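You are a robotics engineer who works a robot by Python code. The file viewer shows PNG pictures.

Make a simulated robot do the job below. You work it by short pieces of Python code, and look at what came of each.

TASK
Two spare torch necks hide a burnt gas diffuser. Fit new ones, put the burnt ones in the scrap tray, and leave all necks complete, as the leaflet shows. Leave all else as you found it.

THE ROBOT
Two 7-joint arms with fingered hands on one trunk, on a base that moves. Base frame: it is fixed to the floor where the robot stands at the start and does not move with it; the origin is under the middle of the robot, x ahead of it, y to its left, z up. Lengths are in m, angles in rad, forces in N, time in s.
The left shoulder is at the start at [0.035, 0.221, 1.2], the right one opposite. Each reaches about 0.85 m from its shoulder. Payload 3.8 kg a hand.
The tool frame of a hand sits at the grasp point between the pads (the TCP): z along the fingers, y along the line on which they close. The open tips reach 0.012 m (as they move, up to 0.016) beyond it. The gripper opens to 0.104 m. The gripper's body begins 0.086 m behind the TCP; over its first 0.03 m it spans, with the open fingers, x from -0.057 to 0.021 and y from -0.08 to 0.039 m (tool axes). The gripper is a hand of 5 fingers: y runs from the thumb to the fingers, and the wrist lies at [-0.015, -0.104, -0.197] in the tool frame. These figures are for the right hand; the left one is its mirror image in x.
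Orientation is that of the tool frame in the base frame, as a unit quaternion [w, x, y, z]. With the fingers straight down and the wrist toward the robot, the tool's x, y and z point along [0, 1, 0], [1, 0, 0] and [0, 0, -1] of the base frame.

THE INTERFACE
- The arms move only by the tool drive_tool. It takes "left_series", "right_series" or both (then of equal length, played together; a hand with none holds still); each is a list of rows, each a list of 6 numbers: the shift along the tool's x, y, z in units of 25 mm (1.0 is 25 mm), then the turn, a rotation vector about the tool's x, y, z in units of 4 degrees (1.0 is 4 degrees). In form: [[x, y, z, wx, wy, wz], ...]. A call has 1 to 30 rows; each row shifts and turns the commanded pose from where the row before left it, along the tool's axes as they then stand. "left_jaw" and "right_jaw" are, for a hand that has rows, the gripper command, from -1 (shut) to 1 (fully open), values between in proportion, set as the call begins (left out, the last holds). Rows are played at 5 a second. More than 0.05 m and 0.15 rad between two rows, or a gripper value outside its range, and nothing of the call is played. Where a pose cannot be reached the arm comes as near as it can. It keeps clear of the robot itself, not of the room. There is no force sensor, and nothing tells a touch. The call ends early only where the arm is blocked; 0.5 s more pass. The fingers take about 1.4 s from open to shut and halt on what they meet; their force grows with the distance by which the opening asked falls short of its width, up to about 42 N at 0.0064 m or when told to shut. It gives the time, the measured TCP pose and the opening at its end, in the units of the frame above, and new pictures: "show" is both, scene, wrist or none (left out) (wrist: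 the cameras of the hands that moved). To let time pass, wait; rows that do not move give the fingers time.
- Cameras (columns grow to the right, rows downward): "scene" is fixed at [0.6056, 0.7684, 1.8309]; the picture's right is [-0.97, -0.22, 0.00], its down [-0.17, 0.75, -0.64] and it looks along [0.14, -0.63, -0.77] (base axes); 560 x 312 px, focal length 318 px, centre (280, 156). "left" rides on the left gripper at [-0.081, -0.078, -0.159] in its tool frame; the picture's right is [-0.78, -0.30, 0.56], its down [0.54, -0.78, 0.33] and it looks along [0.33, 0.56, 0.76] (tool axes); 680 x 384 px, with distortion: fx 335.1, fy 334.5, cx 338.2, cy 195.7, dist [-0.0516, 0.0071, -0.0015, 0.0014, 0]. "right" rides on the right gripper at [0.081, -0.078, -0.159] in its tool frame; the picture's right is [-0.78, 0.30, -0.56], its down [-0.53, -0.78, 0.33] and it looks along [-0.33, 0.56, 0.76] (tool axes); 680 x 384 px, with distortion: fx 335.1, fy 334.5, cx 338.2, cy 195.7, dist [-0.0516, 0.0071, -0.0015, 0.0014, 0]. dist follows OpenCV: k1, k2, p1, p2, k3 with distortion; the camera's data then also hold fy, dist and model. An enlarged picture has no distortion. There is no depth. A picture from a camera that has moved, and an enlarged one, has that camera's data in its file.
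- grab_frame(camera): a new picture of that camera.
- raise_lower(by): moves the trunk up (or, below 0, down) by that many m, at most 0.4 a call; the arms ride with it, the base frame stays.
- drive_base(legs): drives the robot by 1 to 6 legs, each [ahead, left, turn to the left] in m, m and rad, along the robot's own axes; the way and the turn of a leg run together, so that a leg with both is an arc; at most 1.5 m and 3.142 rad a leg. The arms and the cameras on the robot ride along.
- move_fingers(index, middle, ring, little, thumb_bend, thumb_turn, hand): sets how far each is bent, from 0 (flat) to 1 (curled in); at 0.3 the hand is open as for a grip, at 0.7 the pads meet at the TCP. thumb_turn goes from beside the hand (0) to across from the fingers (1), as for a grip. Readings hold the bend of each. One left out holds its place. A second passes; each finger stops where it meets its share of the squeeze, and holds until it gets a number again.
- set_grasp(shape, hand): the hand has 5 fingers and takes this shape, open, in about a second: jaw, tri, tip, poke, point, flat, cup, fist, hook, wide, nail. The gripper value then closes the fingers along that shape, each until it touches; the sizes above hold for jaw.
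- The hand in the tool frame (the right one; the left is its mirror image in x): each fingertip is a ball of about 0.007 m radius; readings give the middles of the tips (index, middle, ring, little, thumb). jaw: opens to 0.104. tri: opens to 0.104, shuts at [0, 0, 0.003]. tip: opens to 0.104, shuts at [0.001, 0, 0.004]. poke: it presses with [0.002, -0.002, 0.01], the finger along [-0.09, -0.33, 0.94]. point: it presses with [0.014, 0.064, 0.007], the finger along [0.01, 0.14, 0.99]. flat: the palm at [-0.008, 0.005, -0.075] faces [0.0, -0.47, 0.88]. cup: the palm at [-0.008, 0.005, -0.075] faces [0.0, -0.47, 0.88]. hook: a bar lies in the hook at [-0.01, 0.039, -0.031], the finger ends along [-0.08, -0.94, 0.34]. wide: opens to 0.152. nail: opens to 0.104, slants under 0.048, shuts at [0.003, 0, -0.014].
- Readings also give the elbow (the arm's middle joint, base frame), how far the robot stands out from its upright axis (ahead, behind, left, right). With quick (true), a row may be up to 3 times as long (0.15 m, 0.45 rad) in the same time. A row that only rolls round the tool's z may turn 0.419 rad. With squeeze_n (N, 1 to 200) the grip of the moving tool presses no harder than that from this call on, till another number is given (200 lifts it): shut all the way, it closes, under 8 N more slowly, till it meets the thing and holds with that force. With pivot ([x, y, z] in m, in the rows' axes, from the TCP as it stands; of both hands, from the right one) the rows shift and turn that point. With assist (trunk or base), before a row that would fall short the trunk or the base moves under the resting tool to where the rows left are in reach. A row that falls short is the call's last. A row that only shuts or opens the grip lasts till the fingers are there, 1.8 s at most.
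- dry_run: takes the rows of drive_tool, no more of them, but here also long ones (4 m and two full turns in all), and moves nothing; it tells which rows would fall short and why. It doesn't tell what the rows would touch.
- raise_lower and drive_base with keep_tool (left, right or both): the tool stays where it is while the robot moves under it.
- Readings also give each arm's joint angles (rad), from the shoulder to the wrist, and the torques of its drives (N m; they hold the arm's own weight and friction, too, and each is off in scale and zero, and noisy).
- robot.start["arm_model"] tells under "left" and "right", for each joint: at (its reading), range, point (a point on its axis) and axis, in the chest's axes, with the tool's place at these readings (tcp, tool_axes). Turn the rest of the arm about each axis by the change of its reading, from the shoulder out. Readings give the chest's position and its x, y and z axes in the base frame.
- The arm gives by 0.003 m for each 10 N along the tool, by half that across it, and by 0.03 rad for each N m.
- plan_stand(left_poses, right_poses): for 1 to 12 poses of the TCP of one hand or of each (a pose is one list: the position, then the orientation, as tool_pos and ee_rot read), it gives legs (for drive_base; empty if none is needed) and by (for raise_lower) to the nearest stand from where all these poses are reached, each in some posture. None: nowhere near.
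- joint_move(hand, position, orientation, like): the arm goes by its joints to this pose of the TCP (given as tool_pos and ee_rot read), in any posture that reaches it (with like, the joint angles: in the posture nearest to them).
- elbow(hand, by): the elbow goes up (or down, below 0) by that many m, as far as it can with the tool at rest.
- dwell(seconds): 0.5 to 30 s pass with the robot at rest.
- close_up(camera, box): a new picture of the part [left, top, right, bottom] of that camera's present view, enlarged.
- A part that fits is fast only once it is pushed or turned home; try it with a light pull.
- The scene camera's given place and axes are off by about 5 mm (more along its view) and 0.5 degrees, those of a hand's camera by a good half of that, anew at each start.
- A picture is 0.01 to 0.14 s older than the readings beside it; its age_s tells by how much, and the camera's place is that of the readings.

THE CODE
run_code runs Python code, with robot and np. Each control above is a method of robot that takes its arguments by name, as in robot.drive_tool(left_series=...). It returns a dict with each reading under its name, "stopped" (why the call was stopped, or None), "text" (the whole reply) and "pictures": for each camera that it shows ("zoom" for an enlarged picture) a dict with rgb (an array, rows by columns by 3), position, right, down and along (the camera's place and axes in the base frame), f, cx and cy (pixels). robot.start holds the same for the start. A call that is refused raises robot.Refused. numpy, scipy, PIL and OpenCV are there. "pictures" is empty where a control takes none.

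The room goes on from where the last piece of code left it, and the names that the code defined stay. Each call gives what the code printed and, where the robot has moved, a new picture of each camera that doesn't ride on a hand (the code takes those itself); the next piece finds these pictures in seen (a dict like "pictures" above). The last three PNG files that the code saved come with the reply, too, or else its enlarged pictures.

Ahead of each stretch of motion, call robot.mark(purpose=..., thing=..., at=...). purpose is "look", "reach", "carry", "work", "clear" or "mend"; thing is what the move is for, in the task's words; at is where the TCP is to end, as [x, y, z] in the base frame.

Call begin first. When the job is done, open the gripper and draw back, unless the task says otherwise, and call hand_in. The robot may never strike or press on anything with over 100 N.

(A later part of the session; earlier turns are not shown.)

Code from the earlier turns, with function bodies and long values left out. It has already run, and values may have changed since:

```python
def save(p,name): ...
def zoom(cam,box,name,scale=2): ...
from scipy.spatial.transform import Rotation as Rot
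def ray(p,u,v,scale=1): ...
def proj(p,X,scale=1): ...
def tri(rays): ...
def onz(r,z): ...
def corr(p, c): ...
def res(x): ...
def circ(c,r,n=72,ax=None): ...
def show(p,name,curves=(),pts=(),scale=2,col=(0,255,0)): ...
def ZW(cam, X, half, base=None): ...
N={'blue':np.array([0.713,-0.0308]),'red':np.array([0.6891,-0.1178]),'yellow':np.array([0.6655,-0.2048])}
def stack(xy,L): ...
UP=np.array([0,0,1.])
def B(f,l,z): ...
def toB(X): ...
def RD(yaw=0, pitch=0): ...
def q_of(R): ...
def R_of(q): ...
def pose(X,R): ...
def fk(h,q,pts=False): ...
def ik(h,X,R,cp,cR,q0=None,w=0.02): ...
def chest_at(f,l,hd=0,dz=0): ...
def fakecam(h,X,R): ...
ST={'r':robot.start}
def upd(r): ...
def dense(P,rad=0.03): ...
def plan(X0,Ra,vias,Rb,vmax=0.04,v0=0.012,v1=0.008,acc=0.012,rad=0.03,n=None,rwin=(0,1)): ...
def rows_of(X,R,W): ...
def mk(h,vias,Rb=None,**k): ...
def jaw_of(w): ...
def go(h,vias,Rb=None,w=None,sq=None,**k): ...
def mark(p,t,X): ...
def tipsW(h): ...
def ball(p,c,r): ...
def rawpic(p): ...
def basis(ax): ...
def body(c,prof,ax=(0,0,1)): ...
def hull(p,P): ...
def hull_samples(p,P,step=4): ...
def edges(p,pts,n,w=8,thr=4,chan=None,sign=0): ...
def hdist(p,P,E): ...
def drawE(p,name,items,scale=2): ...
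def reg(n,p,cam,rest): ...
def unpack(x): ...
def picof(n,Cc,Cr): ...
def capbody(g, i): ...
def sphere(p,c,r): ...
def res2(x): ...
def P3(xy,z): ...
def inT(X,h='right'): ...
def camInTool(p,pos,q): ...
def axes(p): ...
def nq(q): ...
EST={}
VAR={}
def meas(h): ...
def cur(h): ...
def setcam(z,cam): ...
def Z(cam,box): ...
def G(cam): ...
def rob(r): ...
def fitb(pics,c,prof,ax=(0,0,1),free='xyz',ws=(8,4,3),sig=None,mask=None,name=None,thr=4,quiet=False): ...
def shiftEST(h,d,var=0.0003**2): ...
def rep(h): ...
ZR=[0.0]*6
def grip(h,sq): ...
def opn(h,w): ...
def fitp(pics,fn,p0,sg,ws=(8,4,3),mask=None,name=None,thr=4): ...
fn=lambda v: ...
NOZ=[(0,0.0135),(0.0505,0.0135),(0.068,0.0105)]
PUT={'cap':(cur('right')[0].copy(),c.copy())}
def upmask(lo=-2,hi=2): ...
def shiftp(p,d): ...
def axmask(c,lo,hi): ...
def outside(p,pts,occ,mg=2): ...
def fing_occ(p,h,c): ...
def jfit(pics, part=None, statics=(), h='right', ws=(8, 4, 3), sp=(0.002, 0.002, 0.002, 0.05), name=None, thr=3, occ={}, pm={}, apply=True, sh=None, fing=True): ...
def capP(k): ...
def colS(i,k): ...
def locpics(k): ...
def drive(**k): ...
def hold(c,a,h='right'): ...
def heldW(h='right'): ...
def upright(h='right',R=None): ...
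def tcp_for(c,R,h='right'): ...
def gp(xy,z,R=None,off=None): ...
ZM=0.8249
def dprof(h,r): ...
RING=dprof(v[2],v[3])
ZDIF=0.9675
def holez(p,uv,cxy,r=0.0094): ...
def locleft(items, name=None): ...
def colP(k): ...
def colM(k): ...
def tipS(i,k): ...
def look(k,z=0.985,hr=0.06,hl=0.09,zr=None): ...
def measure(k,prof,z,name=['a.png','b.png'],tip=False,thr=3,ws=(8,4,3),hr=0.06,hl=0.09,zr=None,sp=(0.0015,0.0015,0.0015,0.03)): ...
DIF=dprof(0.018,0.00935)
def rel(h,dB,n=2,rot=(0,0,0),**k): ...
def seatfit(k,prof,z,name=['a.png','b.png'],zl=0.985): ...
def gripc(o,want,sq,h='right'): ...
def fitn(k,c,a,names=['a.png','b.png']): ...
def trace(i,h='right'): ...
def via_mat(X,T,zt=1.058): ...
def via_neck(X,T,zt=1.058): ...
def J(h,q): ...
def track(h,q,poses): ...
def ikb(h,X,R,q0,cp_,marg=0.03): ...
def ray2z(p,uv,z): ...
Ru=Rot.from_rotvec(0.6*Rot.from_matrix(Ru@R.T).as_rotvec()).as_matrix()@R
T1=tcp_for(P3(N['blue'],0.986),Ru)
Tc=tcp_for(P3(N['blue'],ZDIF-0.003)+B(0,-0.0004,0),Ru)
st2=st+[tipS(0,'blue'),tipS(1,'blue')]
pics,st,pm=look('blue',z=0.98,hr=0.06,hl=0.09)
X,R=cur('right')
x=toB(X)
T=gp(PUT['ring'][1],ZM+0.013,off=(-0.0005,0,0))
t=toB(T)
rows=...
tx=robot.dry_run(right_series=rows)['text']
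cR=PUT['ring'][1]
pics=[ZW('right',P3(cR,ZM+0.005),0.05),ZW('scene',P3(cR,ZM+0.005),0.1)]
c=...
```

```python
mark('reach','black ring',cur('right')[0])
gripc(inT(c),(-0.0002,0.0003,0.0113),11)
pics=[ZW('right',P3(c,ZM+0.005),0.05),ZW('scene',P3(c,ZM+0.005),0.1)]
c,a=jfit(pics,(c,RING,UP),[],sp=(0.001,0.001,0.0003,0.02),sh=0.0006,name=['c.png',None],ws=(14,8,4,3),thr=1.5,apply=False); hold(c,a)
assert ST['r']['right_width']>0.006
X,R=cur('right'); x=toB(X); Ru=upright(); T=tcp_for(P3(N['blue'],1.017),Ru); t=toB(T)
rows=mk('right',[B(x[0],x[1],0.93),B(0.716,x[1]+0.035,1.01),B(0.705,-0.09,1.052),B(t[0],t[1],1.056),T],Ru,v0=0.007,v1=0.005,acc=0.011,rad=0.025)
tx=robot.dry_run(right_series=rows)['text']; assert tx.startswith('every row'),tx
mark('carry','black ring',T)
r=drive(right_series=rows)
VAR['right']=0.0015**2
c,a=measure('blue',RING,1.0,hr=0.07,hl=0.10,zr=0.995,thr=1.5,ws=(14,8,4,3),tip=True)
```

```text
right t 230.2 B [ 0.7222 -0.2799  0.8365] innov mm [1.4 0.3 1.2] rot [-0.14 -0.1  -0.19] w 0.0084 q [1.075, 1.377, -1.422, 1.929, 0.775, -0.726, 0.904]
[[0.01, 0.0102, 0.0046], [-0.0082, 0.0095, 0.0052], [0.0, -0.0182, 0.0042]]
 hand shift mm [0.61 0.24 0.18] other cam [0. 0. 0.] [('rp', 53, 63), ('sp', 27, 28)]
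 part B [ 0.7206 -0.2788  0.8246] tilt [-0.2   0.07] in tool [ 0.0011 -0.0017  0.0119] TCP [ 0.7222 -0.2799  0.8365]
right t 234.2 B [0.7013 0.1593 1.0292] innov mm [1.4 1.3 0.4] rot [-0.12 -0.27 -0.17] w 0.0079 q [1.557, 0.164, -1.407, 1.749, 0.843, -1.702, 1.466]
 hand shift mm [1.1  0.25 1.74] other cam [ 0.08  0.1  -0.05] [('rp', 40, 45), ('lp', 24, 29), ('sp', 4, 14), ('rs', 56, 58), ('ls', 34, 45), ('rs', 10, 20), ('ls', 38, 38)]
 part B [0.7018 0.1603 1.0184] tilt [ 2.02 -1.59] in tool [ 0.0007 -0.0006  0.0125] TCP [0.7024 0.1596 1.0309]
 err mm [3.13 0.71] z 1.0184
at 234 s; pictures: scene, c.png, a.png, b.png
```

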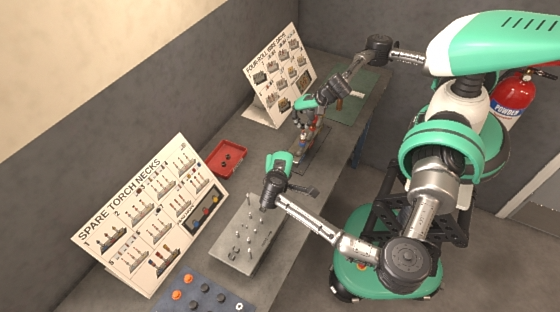

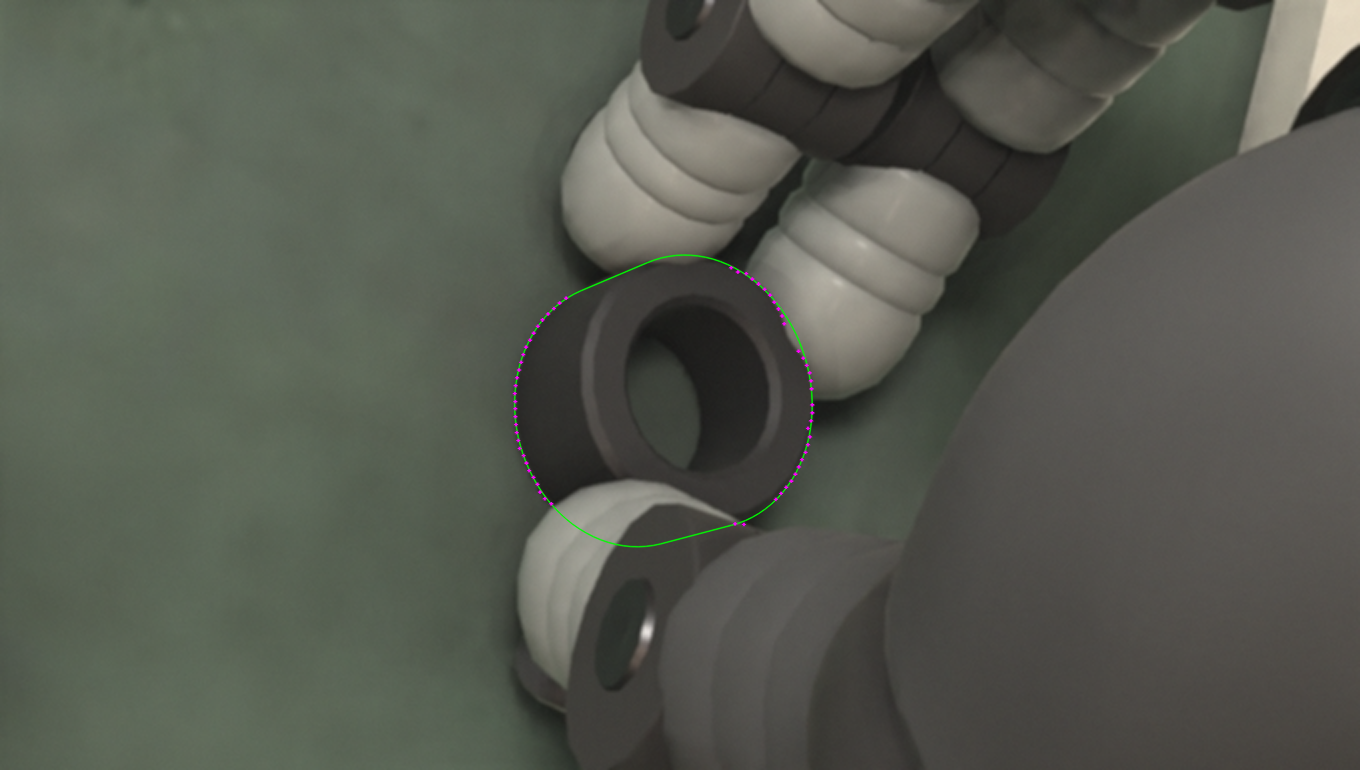

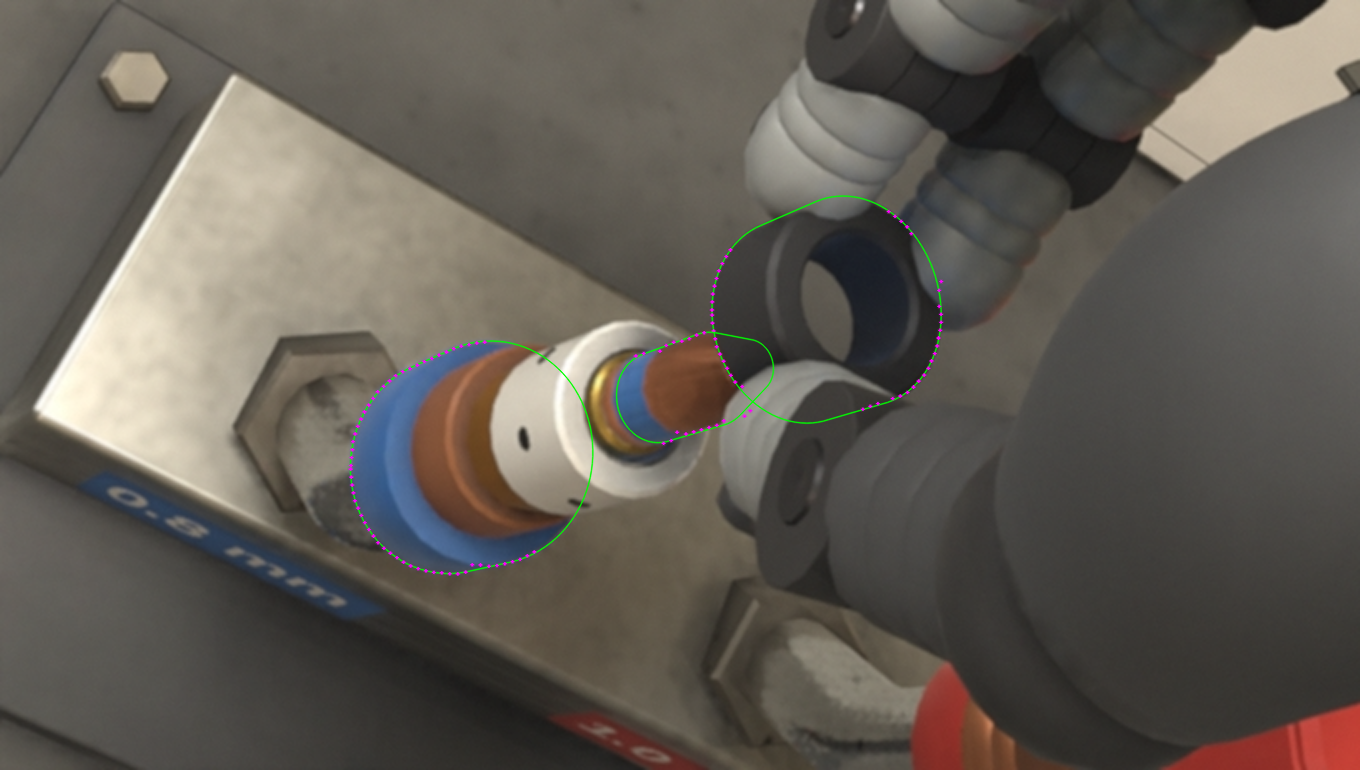

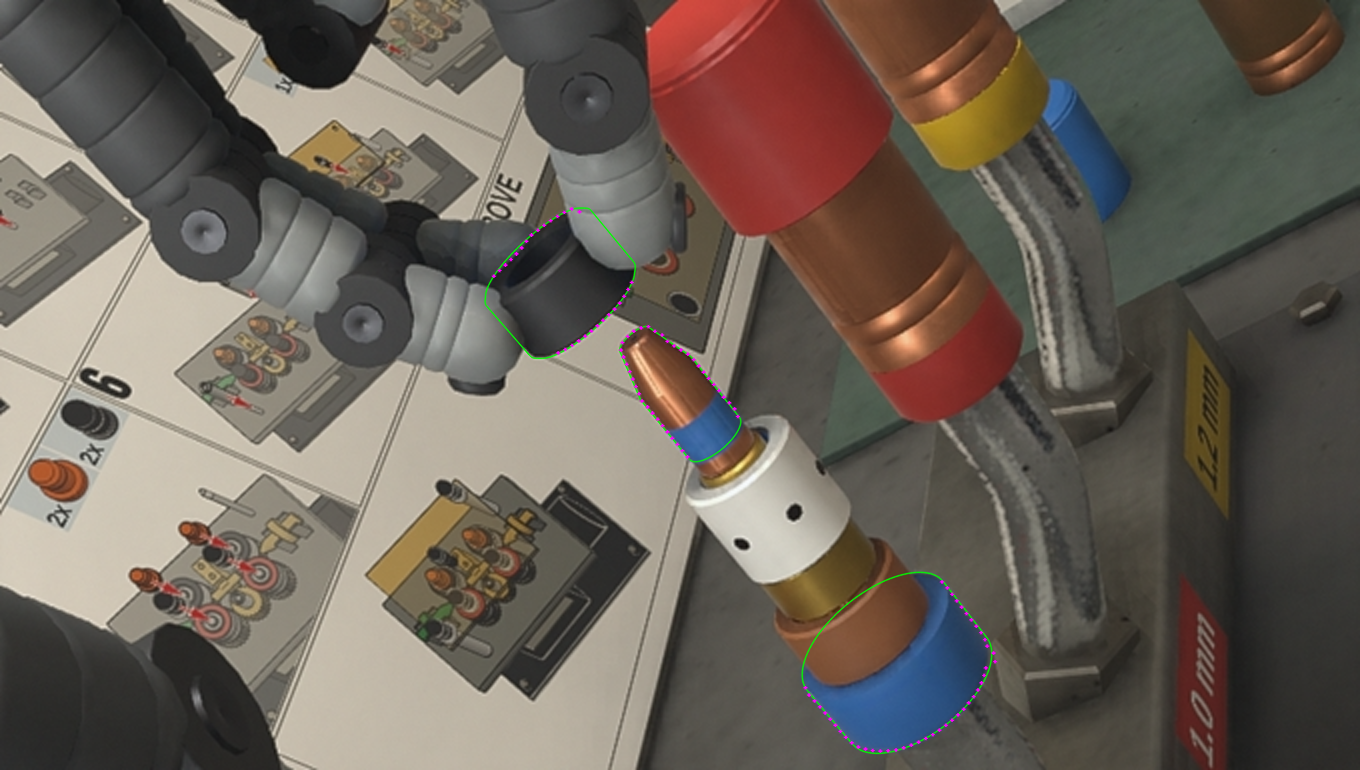

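```python
R=cur('right')[1]; Ru=upright(R=R); Ru=Rot.from_rotvec(0.8*Rot.from_matrix(Ru@R.T).as_rotvec()).as_matrix()@R
T1=tcp_for(P3(N['blue'],1.013),Ru); Tc=tcp_for(P3(N['blue'],0.9854-0.0018),Ru)
mark('work','black ring',Tc)
r=go('right',[T1,Tc],Ru,vmax=0.006,v0=0.004,v1=0.002,acc=0.001,rad=0.003,rwin=(0,0.3))
pics,st,pm=look('blue',z=0.985,hr=0.06,hl=0.09)
st2=st+[tipS(0,'blue'),tipS(1,'blue')]
jfit(pics,None,st2,sh=0.003,ws=(14,7,3))
pics,st,pm=look('blue',z=0.985,hr=0.06,hl=0.09)
c,a=jfit(pics,(P3(N['blue'],0.9856),RING,UP),st2,pm=pm,name=['a.png','b.png'],sh=0.0007,sp=(0.0007,0.0007,0.0015,0.03),ws=(10,5,3,3),thr=1.5)
print(toB(Tc),ST['r']['right_joint torques'])
```

```text
right t 236.2 B [0.6984 0.159  0.9962] innov mm [-1.3 -0.5  0.1] rot [-1.61 -1.32 -0.19] w 0.0078 q [1.51, 0.168, -1.47, 1.773, 0.764, -1.681, 1.506]
 hand shift mm [-0.52 -0.37  1.33] other cam [-0.05 -0.   -0.  ] [('rs', 71, 73), ('ls', 39, 51), ('rs', 49, 53), ('ls', 29, 40)]
 TCP [0.6979 0.1586 0.9975]
 hand shift mm [0.   0.05 0.1 ] other cam [-0.07 -0.01  0.01] [('rp', 46, 58), ('lp', 25, 31), ('sp', 9, 11), ('rs', 72, 73), ('ls', 39, 51), ('rs', 18, 18), ('ls', 22, 25)]
 part B [0.6977 0.159  0.9853] tilt [-0.92 -0.99] in tool [ 0.0007 -0.0006  0.0122] TCP [0.6979 0.1586 0.9976]
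[0.6989 0.1591 0.9961] [14.66, -0.31, 7.96, 0.61, 0.01, -0.27, -0.22]
at 236 s; pictures: scene, a.png, b.png
```

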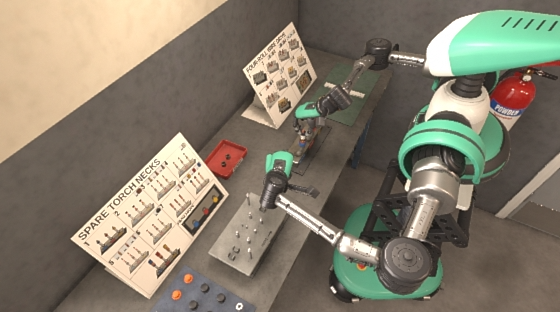

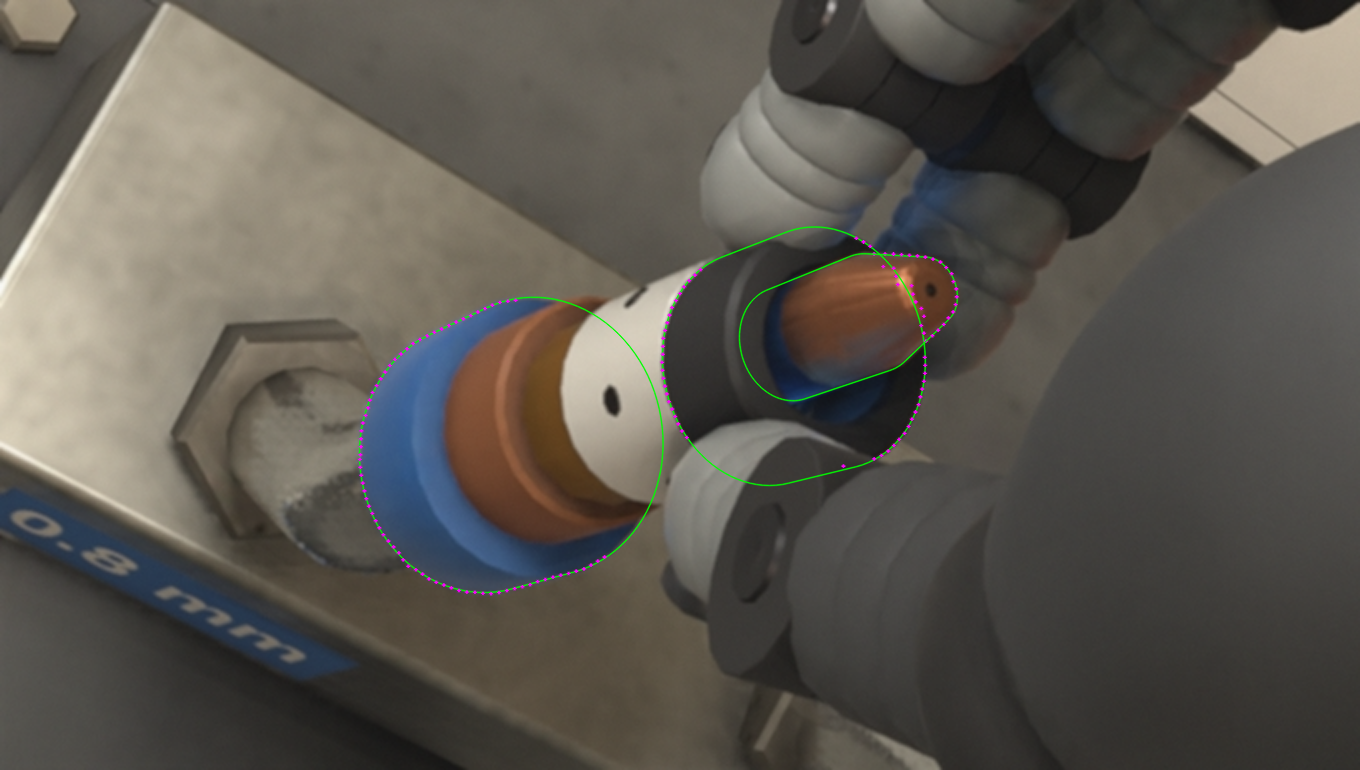

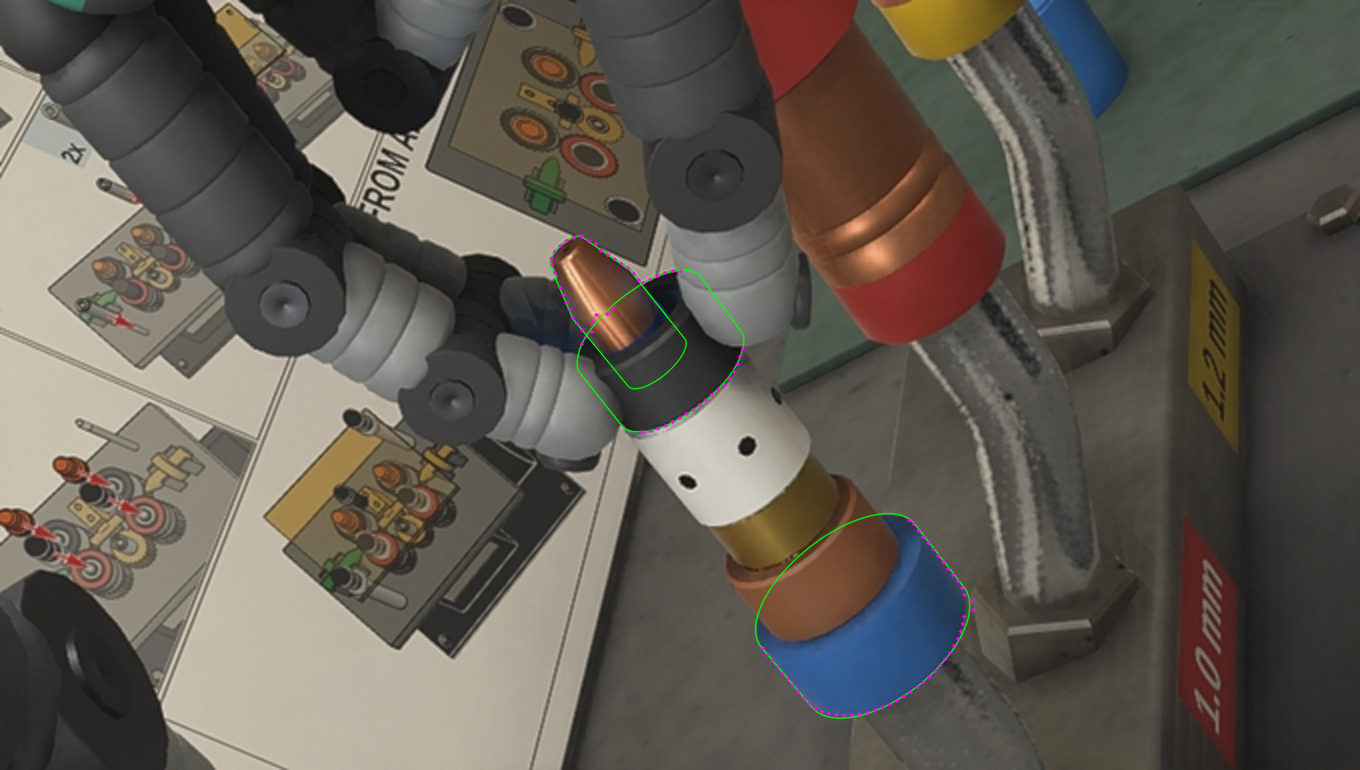

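```python
EST['right']=(Tc+B(-0.0008,-0.0005,0),Ru); VAR['right']=0.0008**2
mark('work','black ring',Tc)
r=rel('right',(0.0009,0.0006,0.001),n=1)
mark('clear','black ring',cur('right')[0])
r=drive(right_series=[ZR]*3,right_jaw=jaw_of(0.048))
pics,st,pm=look('blue',z=0.985,hr=0.06,hl=0.09)
c,a=jfit(pics,(P3(N['blue'],0.9854),RING,UP),st2,pm=pm,name=['c.png',None],sh=0.001,sp=(0.001,0.001,0.0015,0.03),ws=(10,5,3,3),thr=1.5)
assert abs(c[2]-0.9854)<0.001
X,R=cur('right'); x=toB(X)
T=gp(PUT['nozzle'][1],ZM+0.0445,off=(0.0,0,0)); t=toB(T)
rows=mk('right',[B(x[0],x[1],1.056),B(0.692,-0.07,1.054),B(0.683,t[1]+0.025,1.035),B(t[0],t[1],0.96),T],RD(),v0=0.01,v1=0.006,acc=0.011,rad=0.025,rwin=(0.12,0.8))
tx=robot.dry_run(right_series=rows)['text']; assert tx.startswith('every row'),tx
mark('reach','blue nozzle',T)
r=drive(right_series=rows)
cN=PUT['nozzle'][1]
pics=[ZW('right',P3(cN,ZM+0.034),0.07),ZW('scene',P3(cN,ZM+0.034),0.12)]
c,a=jfit(pics,(P3(cN,ZM),NOZ,UP),[],sp=(0.0007,0.0007,0.0001,0.002),sh=0.0015,name=['a.png','b.png'],ws=(16,8,4,3),apply=True)
```

```text
right t 236.7 B [0.6988 0.1589 0.9966] innov mm [-0.3 -0.6 -0.8] rot [-1.45 -1.36 -0.15] w 0.0078 q [1.51, 0.166, -1.47, 1.768, 0.766, -1.681, 1.503]
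right t 238.7 B [0.6992 0.1587 0.996 ] innov mm [ 0.9 -0.4 -1.5] rot [-1.45 -1.35 -0.21] w 0.0484 q [1.51, 0.166, -1.471, 1.768, 0.766, -1.679, 1.504]
 hand shift mm [-0.49  0.32  0.18] other cam [0.04 0.04 0.04] [('rp', 93, 102), ('lp', 50, 57), ('sp', 25, 26), ('rs', 73, 73), ('ls', 39, 51), ('rs', 13, 19), ('ls', 26, 26)]
 part B [0.698  0.1595 0.9853] tilt [-0.23  0.24] in tool [ 0.0007 -0.001   0.0108] TCP [0.6987 0.159  0.9961]
right t 242.5 B [ 0.6791 -0.2054  0.8695] innov mm [-1.7 -1.4  0.1] rot [-0.47 -0.1   0.06] w 0.0484 q [1.161, 1.393, -1.485, 2.227, 0.632, -0.949, 1.15]
 hand shift mm [-1.74  1.13 -0.24] other cam [0. 0. 0.] [('rp', 150, 176), ('sp', 84, 98)]
 part B [ 0.6801 -0.2042  0.8249] tilt [-0.01  0.11] in tool [0.0002 0.0024 0.0444] TCP [ 0.6773 -0.2043  0.8692]
at 243 s; pictures: scene, c.png, a.png, b.png
```

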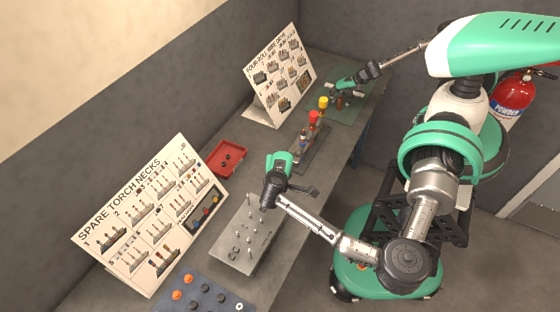

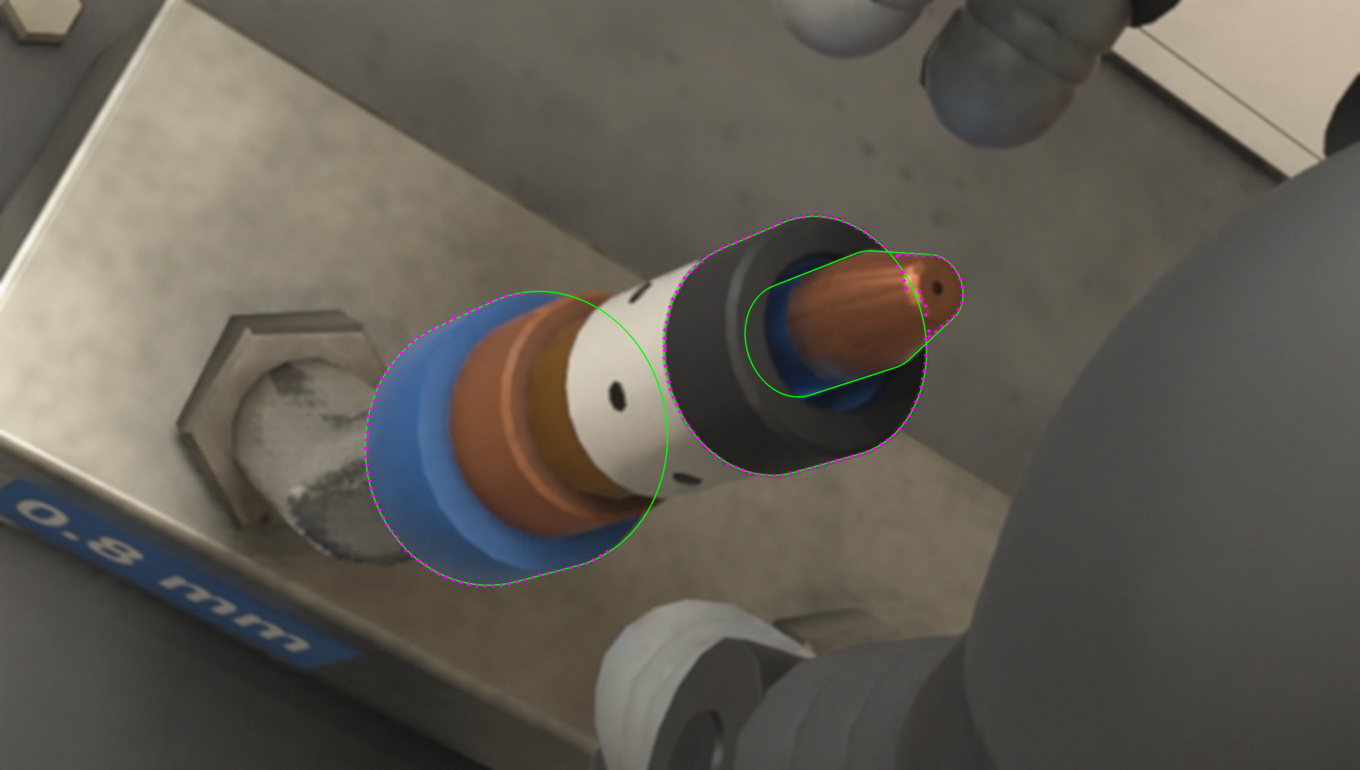

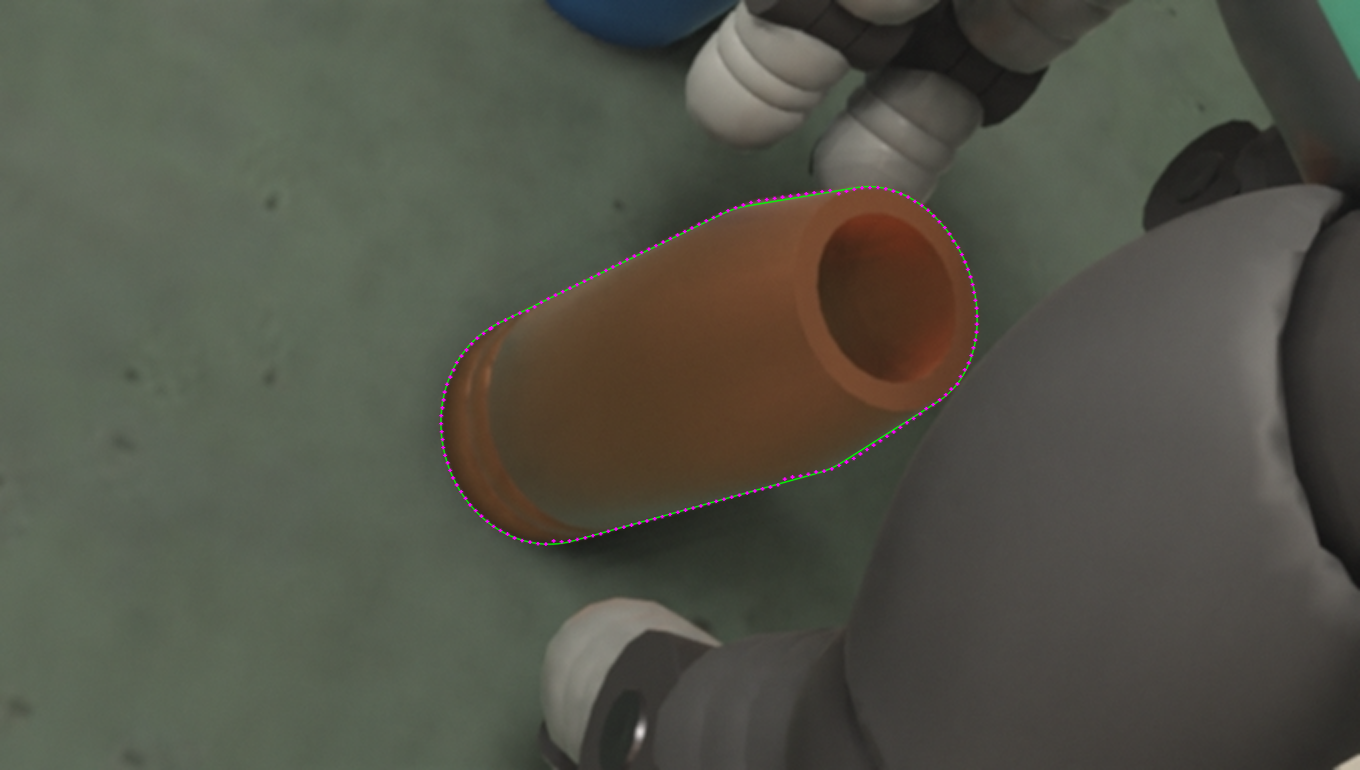

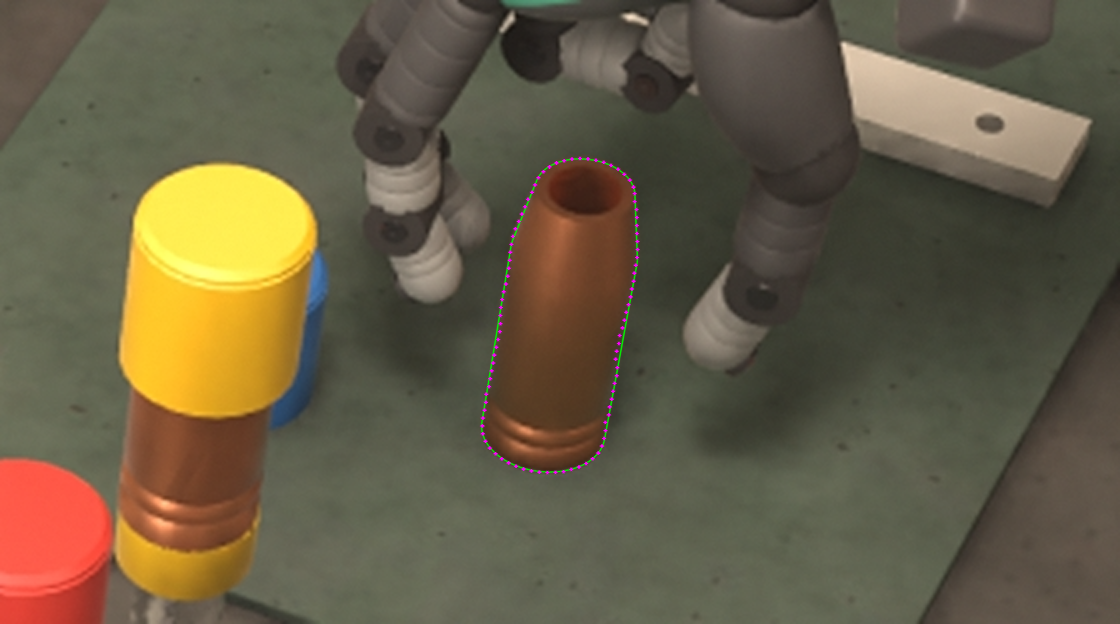

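```python
X,R=cur('right'); T=c-R@np.array([0.0002,-0.001,0.0435])
mark('reach','blue nozzle',T)
r=go('right',[T],R,n=1)
r=grip('right',20)
pics=[ZW('right',P3(cN,ZM+0.034),0.07),ZW('scene',P3(cN,ZM+0.034),0.12)]
c,a=jfit(pics,(c,NOZ,UP),[],sp=(0.0007,0.0007,0.0003,0.02),sh=0.001,name=['c.png',None],ws=(12,8,4,3),apply=True); hold(c,a)
X,R=cur('right'); x=toB(X); Ru=upright(); T=tcp_for(P3(N['blue'],1.017),Ru); t=toB(T)
rows=mk('right',[B(x[0],x[1],0.98),B(0.684,x[1]+0.025,1.07),B(0.694,-0.07,1.088),B(t[0],t[1],1.09),T],Ru,v0=0.007,v1=0.005,acc=0.011,rad=0.02)
tx=robot.dry_run(right_series=rows)['text']; assert tx.startswith('every row'),tx
mark('carry','blue nozzle',T)
r=drive(right_series=rows); print(np.array(r['right_fingertips'])[[0,1,4]].tolist())
VAR['right']=0.0015**2
c,a=measure('blue',NOZ,1.01,hr=0.08,hl=0.14,zr=1.0,ws=(16,8,4,3),sp=(0.002,0.002,0.002,0.04))
```

```text
right t 243.2 B [ 0.6808 -0.2044  0.8682] innov mm [ 0.  -0.5 -0.7] rot [-0.44 -0.07  0.1 ] w 0.0484 q [1.159, 1.382, -1.484, 2.215, 0.634, -0.949, 1.148]
right t 244.9 B [ 0.6807 -0.2045  0.8679] innov mm [-0.1 -0.3 -1. ] rot [-0.42 -0.05  0.12] w 0.0194 q [1.159, 1.381, -1.484, 2.213, 0.632, -0.948, 1.15]
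[[0.0091, 0.0152, 0.0049], [-0.0091, 0.0137, 0.0048], [-0.0004, -0.0191, 0.0025]]
 hand shift mm [-0.06  0.45 -0.9 ] other cam [0. 0. 0.] [('rp', 95, 113), ('sp', 71, 78)]
 part B [ 0.6799 -0.2041  0.8249] tilt [ 0.38 -0.03] in tool [-0.     -0.0011  0.0421] TCP [ 0.6807 -0.2041  0.867 ]
right t 248.7 B [0.7005 0.1593 1.06  ] innov mm [ 1.9 -0.5  1.4] rot [-0.46 -0.06 -0.  ] w 0.0178 q [1.681, 0.166, -1.431, 1.74, 0.96, -1.688, 1.494]
[[0.0088, 0.014, 0.0028], [-0.0091, 0.0137, 0.0048], [-0.0004, -0.0171, 0.0026]]
 hand shift mm [1.17 1.14 1.49] other cam [ 0.1   0.1  -0.02] [('rp', 101, 110), ('lp', 79, 89), ('sp', 44, 50), ('rs', 49, 50), ('ls', 28, 31)]
 part B [0.7014 0.161  1.0186] tilt [ 0.6  -1.49] in tool [ 0.0006 -0.0006  0.0429] TCP [0.7017 0.1604 1.0615]
 err mm [2.73 1.42] z 1.0186
at 249 s; pictures: scene, c.png, a.png, b.png
```

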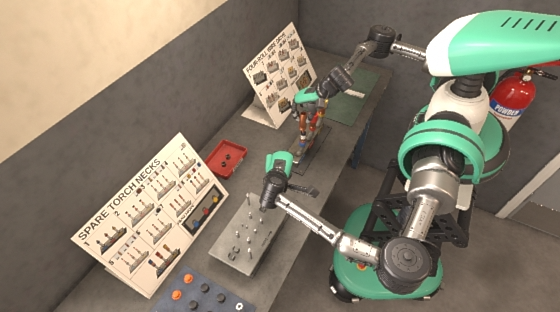

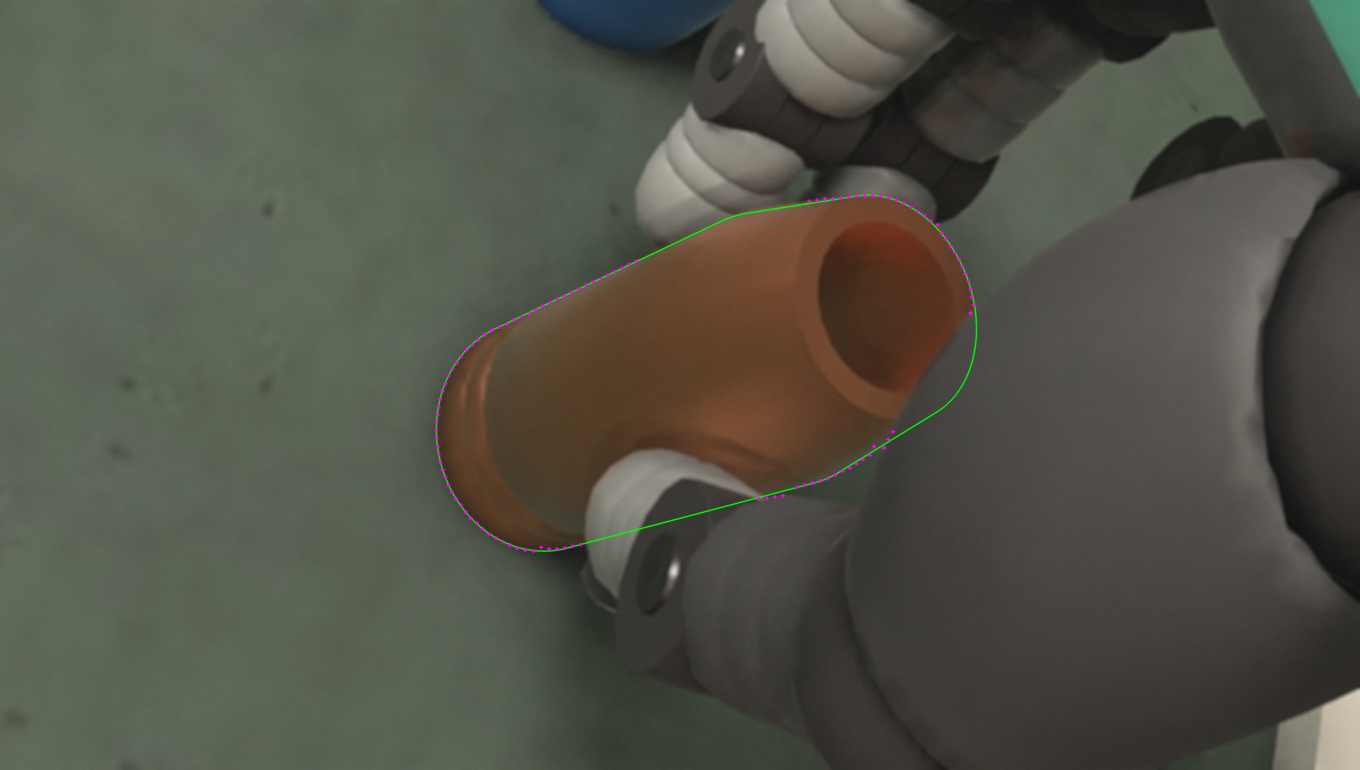

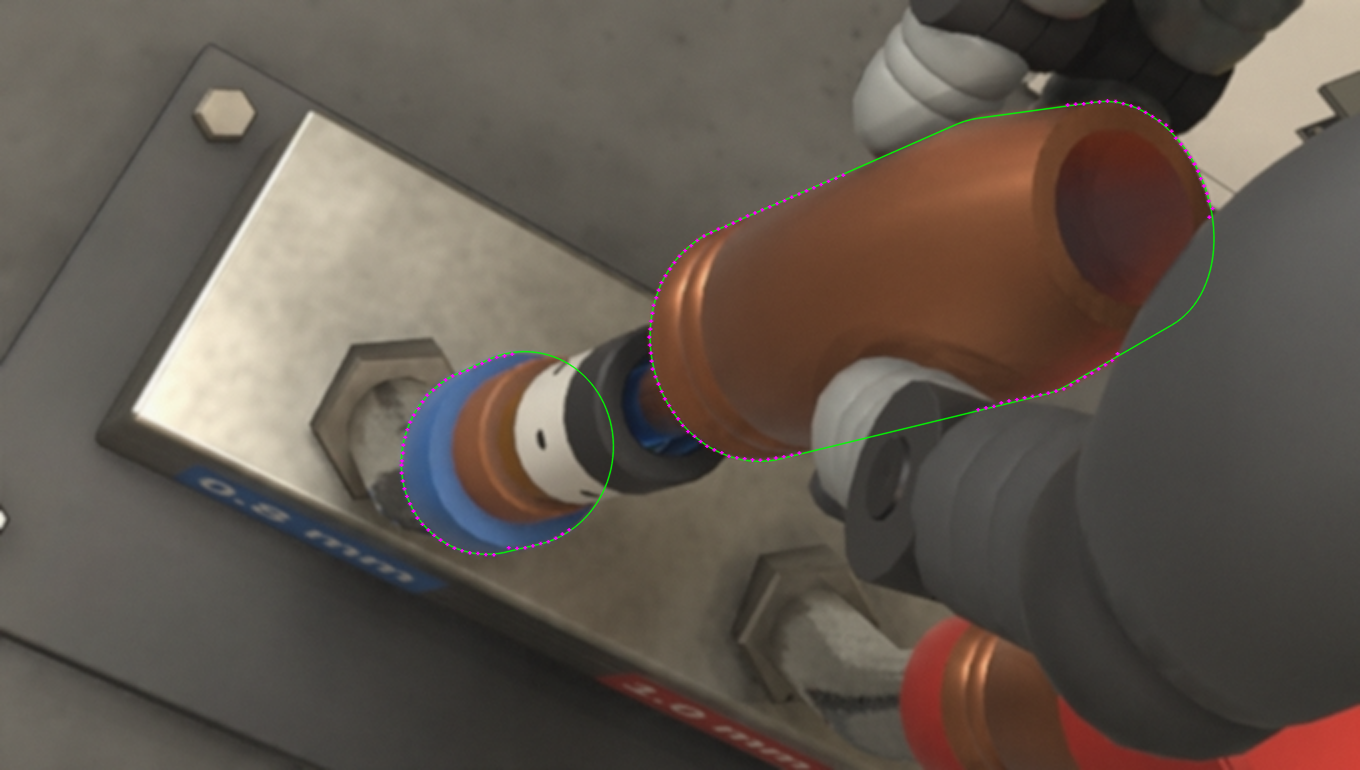

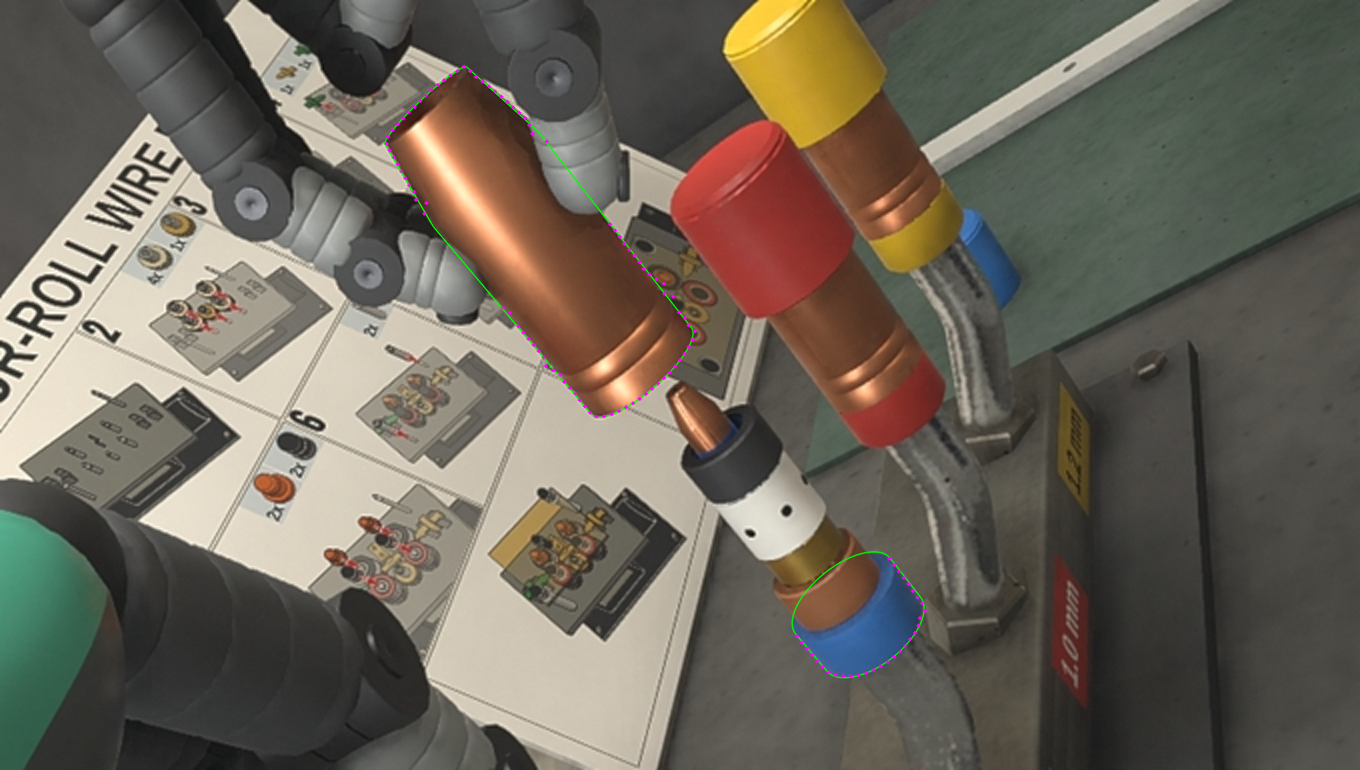

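```python
R=cur('right')[1]; Ru=upright(R=R)
T1=tcp_for(P3(N['blue'],1.011),Ru); Tc=tcp_for(P3(N['blue'],1.0),Ru)
mark('work','blue nozzle',Tc)
r=go('right',[T1,Tc],Ru,vmax=0.006,v0=0.005,v1=0.004,acc=0.001,rad=0.003,rwin=(0,0.6))
c,a=measure('blue',NOZ,1.0,hr=0.08,hl=0.13,zr=0.995,ws=(10,6,4,3),sp=(0.001,0.001,0.001,0.02))
```

```text
right t 250.0 B [0.6989 0.1598 1.0426] innov mm [ 1.3 -1.  -1.1] rot [-1.15 -1.42  0.13] w 0.0178 q [1.681, 0.162, -1.482, 1.752, 0.939, -1.674, 1.522]
 hand shift mm [ 1.17  0.05 -0.29] other cam [0.18 0.17 0.08] [('rp', 99, 106), ('lp', 86, 94), ('sp', 32, 49), ('rs', 48, 53), ('ls', 25, 35)]
 part B [0.7004 0.1594 0.9991] tilt [-0.02 -0.32] in tool [ 0.0006 -0.0005  0.0431] TCP [0.7001 0.1598 1.0423]
 err mm [ 1.73 -0.18] z 0.9991
at 250 s; pictures: scene, a.png, b.png
```

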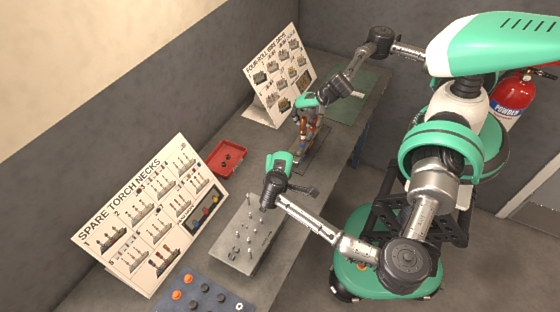

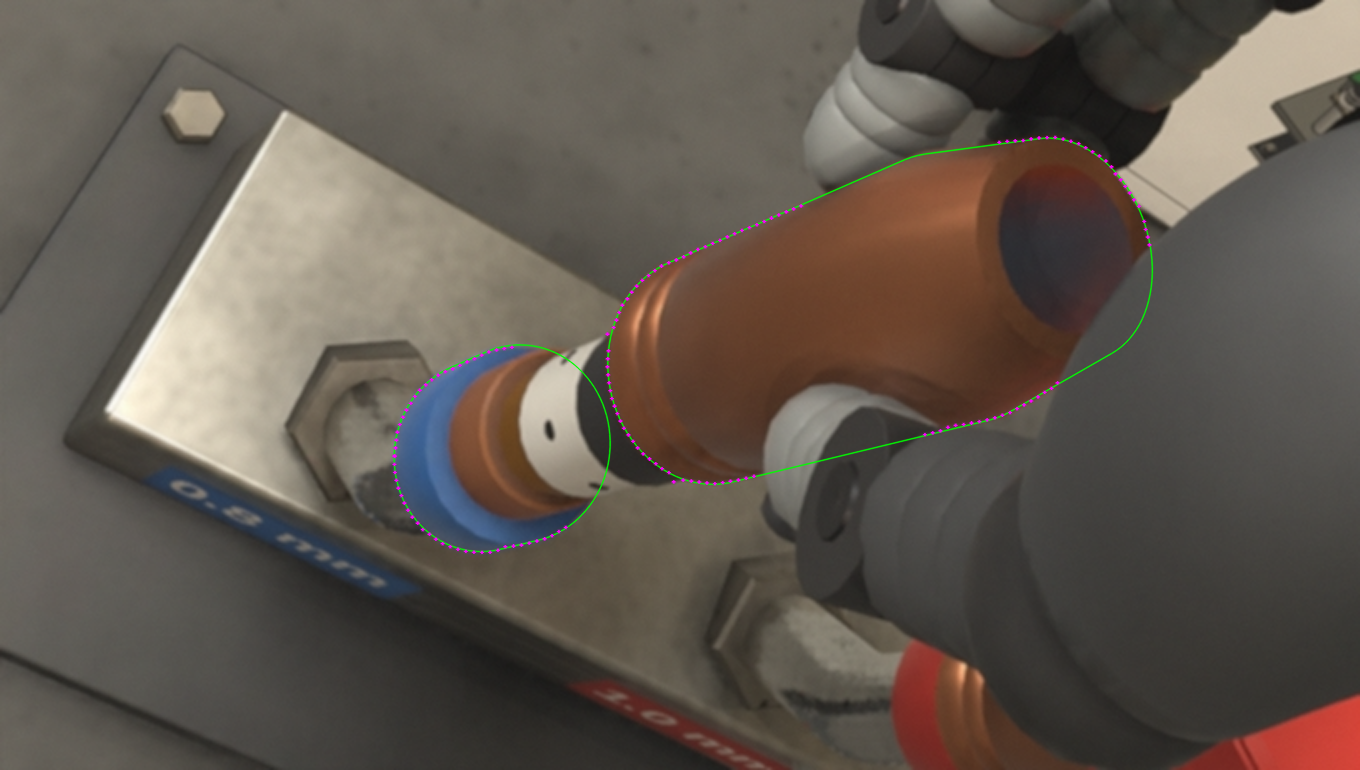

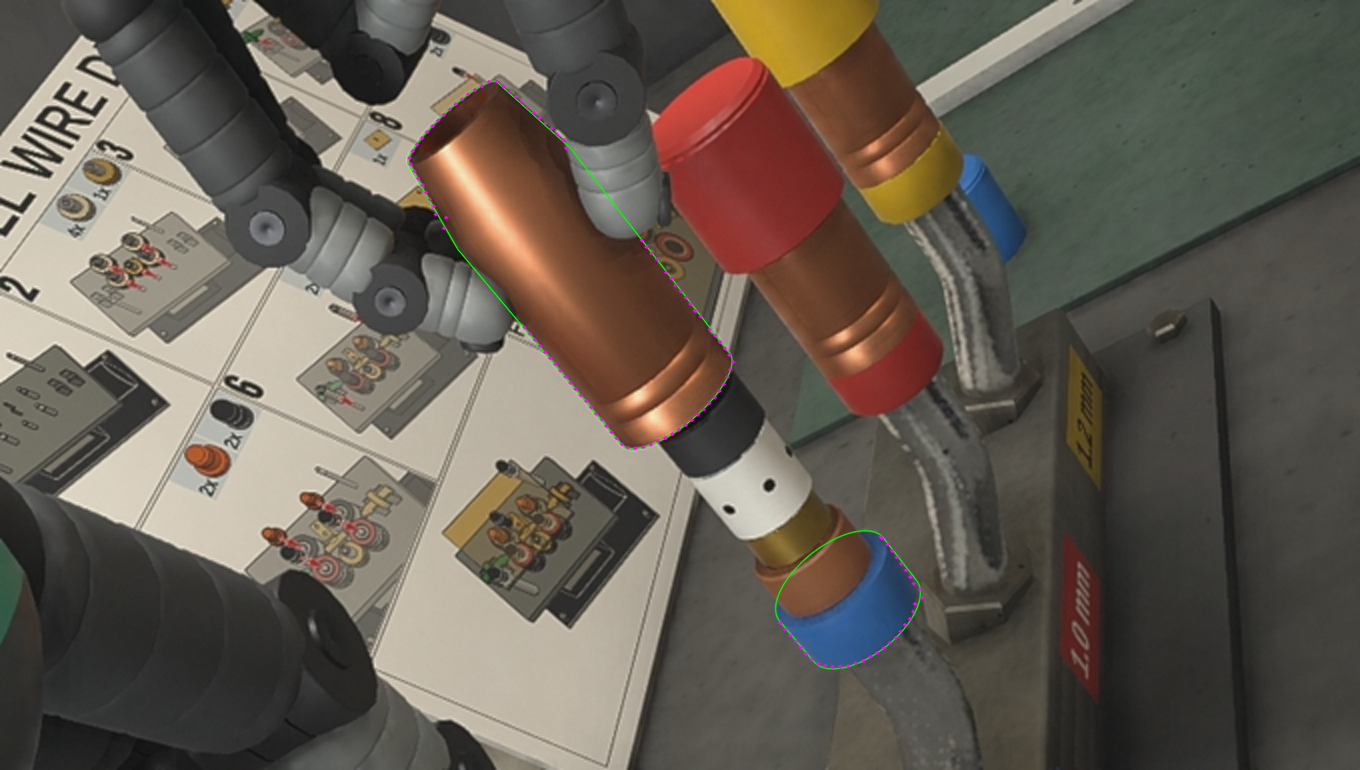

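```python
R=cur('right')[1]
T1=tcp_for(P3(N['blue'],0.9988)+B(-0.0004,0,0),R); Tc=tcp_for(P3(N['blue'],0.9612),R)
mark('work','blue nozzle',Tc)
X=cur('right')[0]
ps=[(T1,R)]+plan(T1,R,[Tc],R,vmax=0.007,v0=0.002,v1=0.003,acc=0.001)
r=drive(right_series=rows_of(X,R,ps)); print(np.array(r['right_fingertips'])[[0,1,4]].tolist(),r['right_joint torques'])
c,a=measure('blue',NOZ,0.985,hr=0.07,hl=0.11,ws=(12,6,4,3),sp=(0.001,0.001,0.001,0.02))
```

```text
right t 252.2 B [0.6977 0.1596 1.004 ] innov mm [-1.6 -1.1 -0.9] rot [-1.13 -1.42  0.12] w 0.0178 q [1.62, 0.168, -1.536, 1.768, 0.871, -1.637, 1.56]
[[0.0086, 0.0135, 0.0042], [-0.0094, 0.0146, 0.0043], [0.0005, -0.0176, 0.0023]] [17.62, 0.29, 10.62, 0.0, -0.64, -0.08, -0.15]
 hand shift mm [-0.32  0.2  -0.52] other cam [-0.    0.11 -0.04] [('rp', 99, 112), ('lp', 80, 108), ('sp', 36, 45), ('rs', 57, 59), ('ls', 32, 42)]
 part B [0.6978 0.1599 0.9607] tilt [ 0.34 -0.64] in tool [ 0.0012 -0.0004  0.0427] TCP [0.6974 0.1598 1.0034]
 err mm [-0.87  0.35] z 0.9607
at 252 s; pictures: scene, a.png, b.png
```

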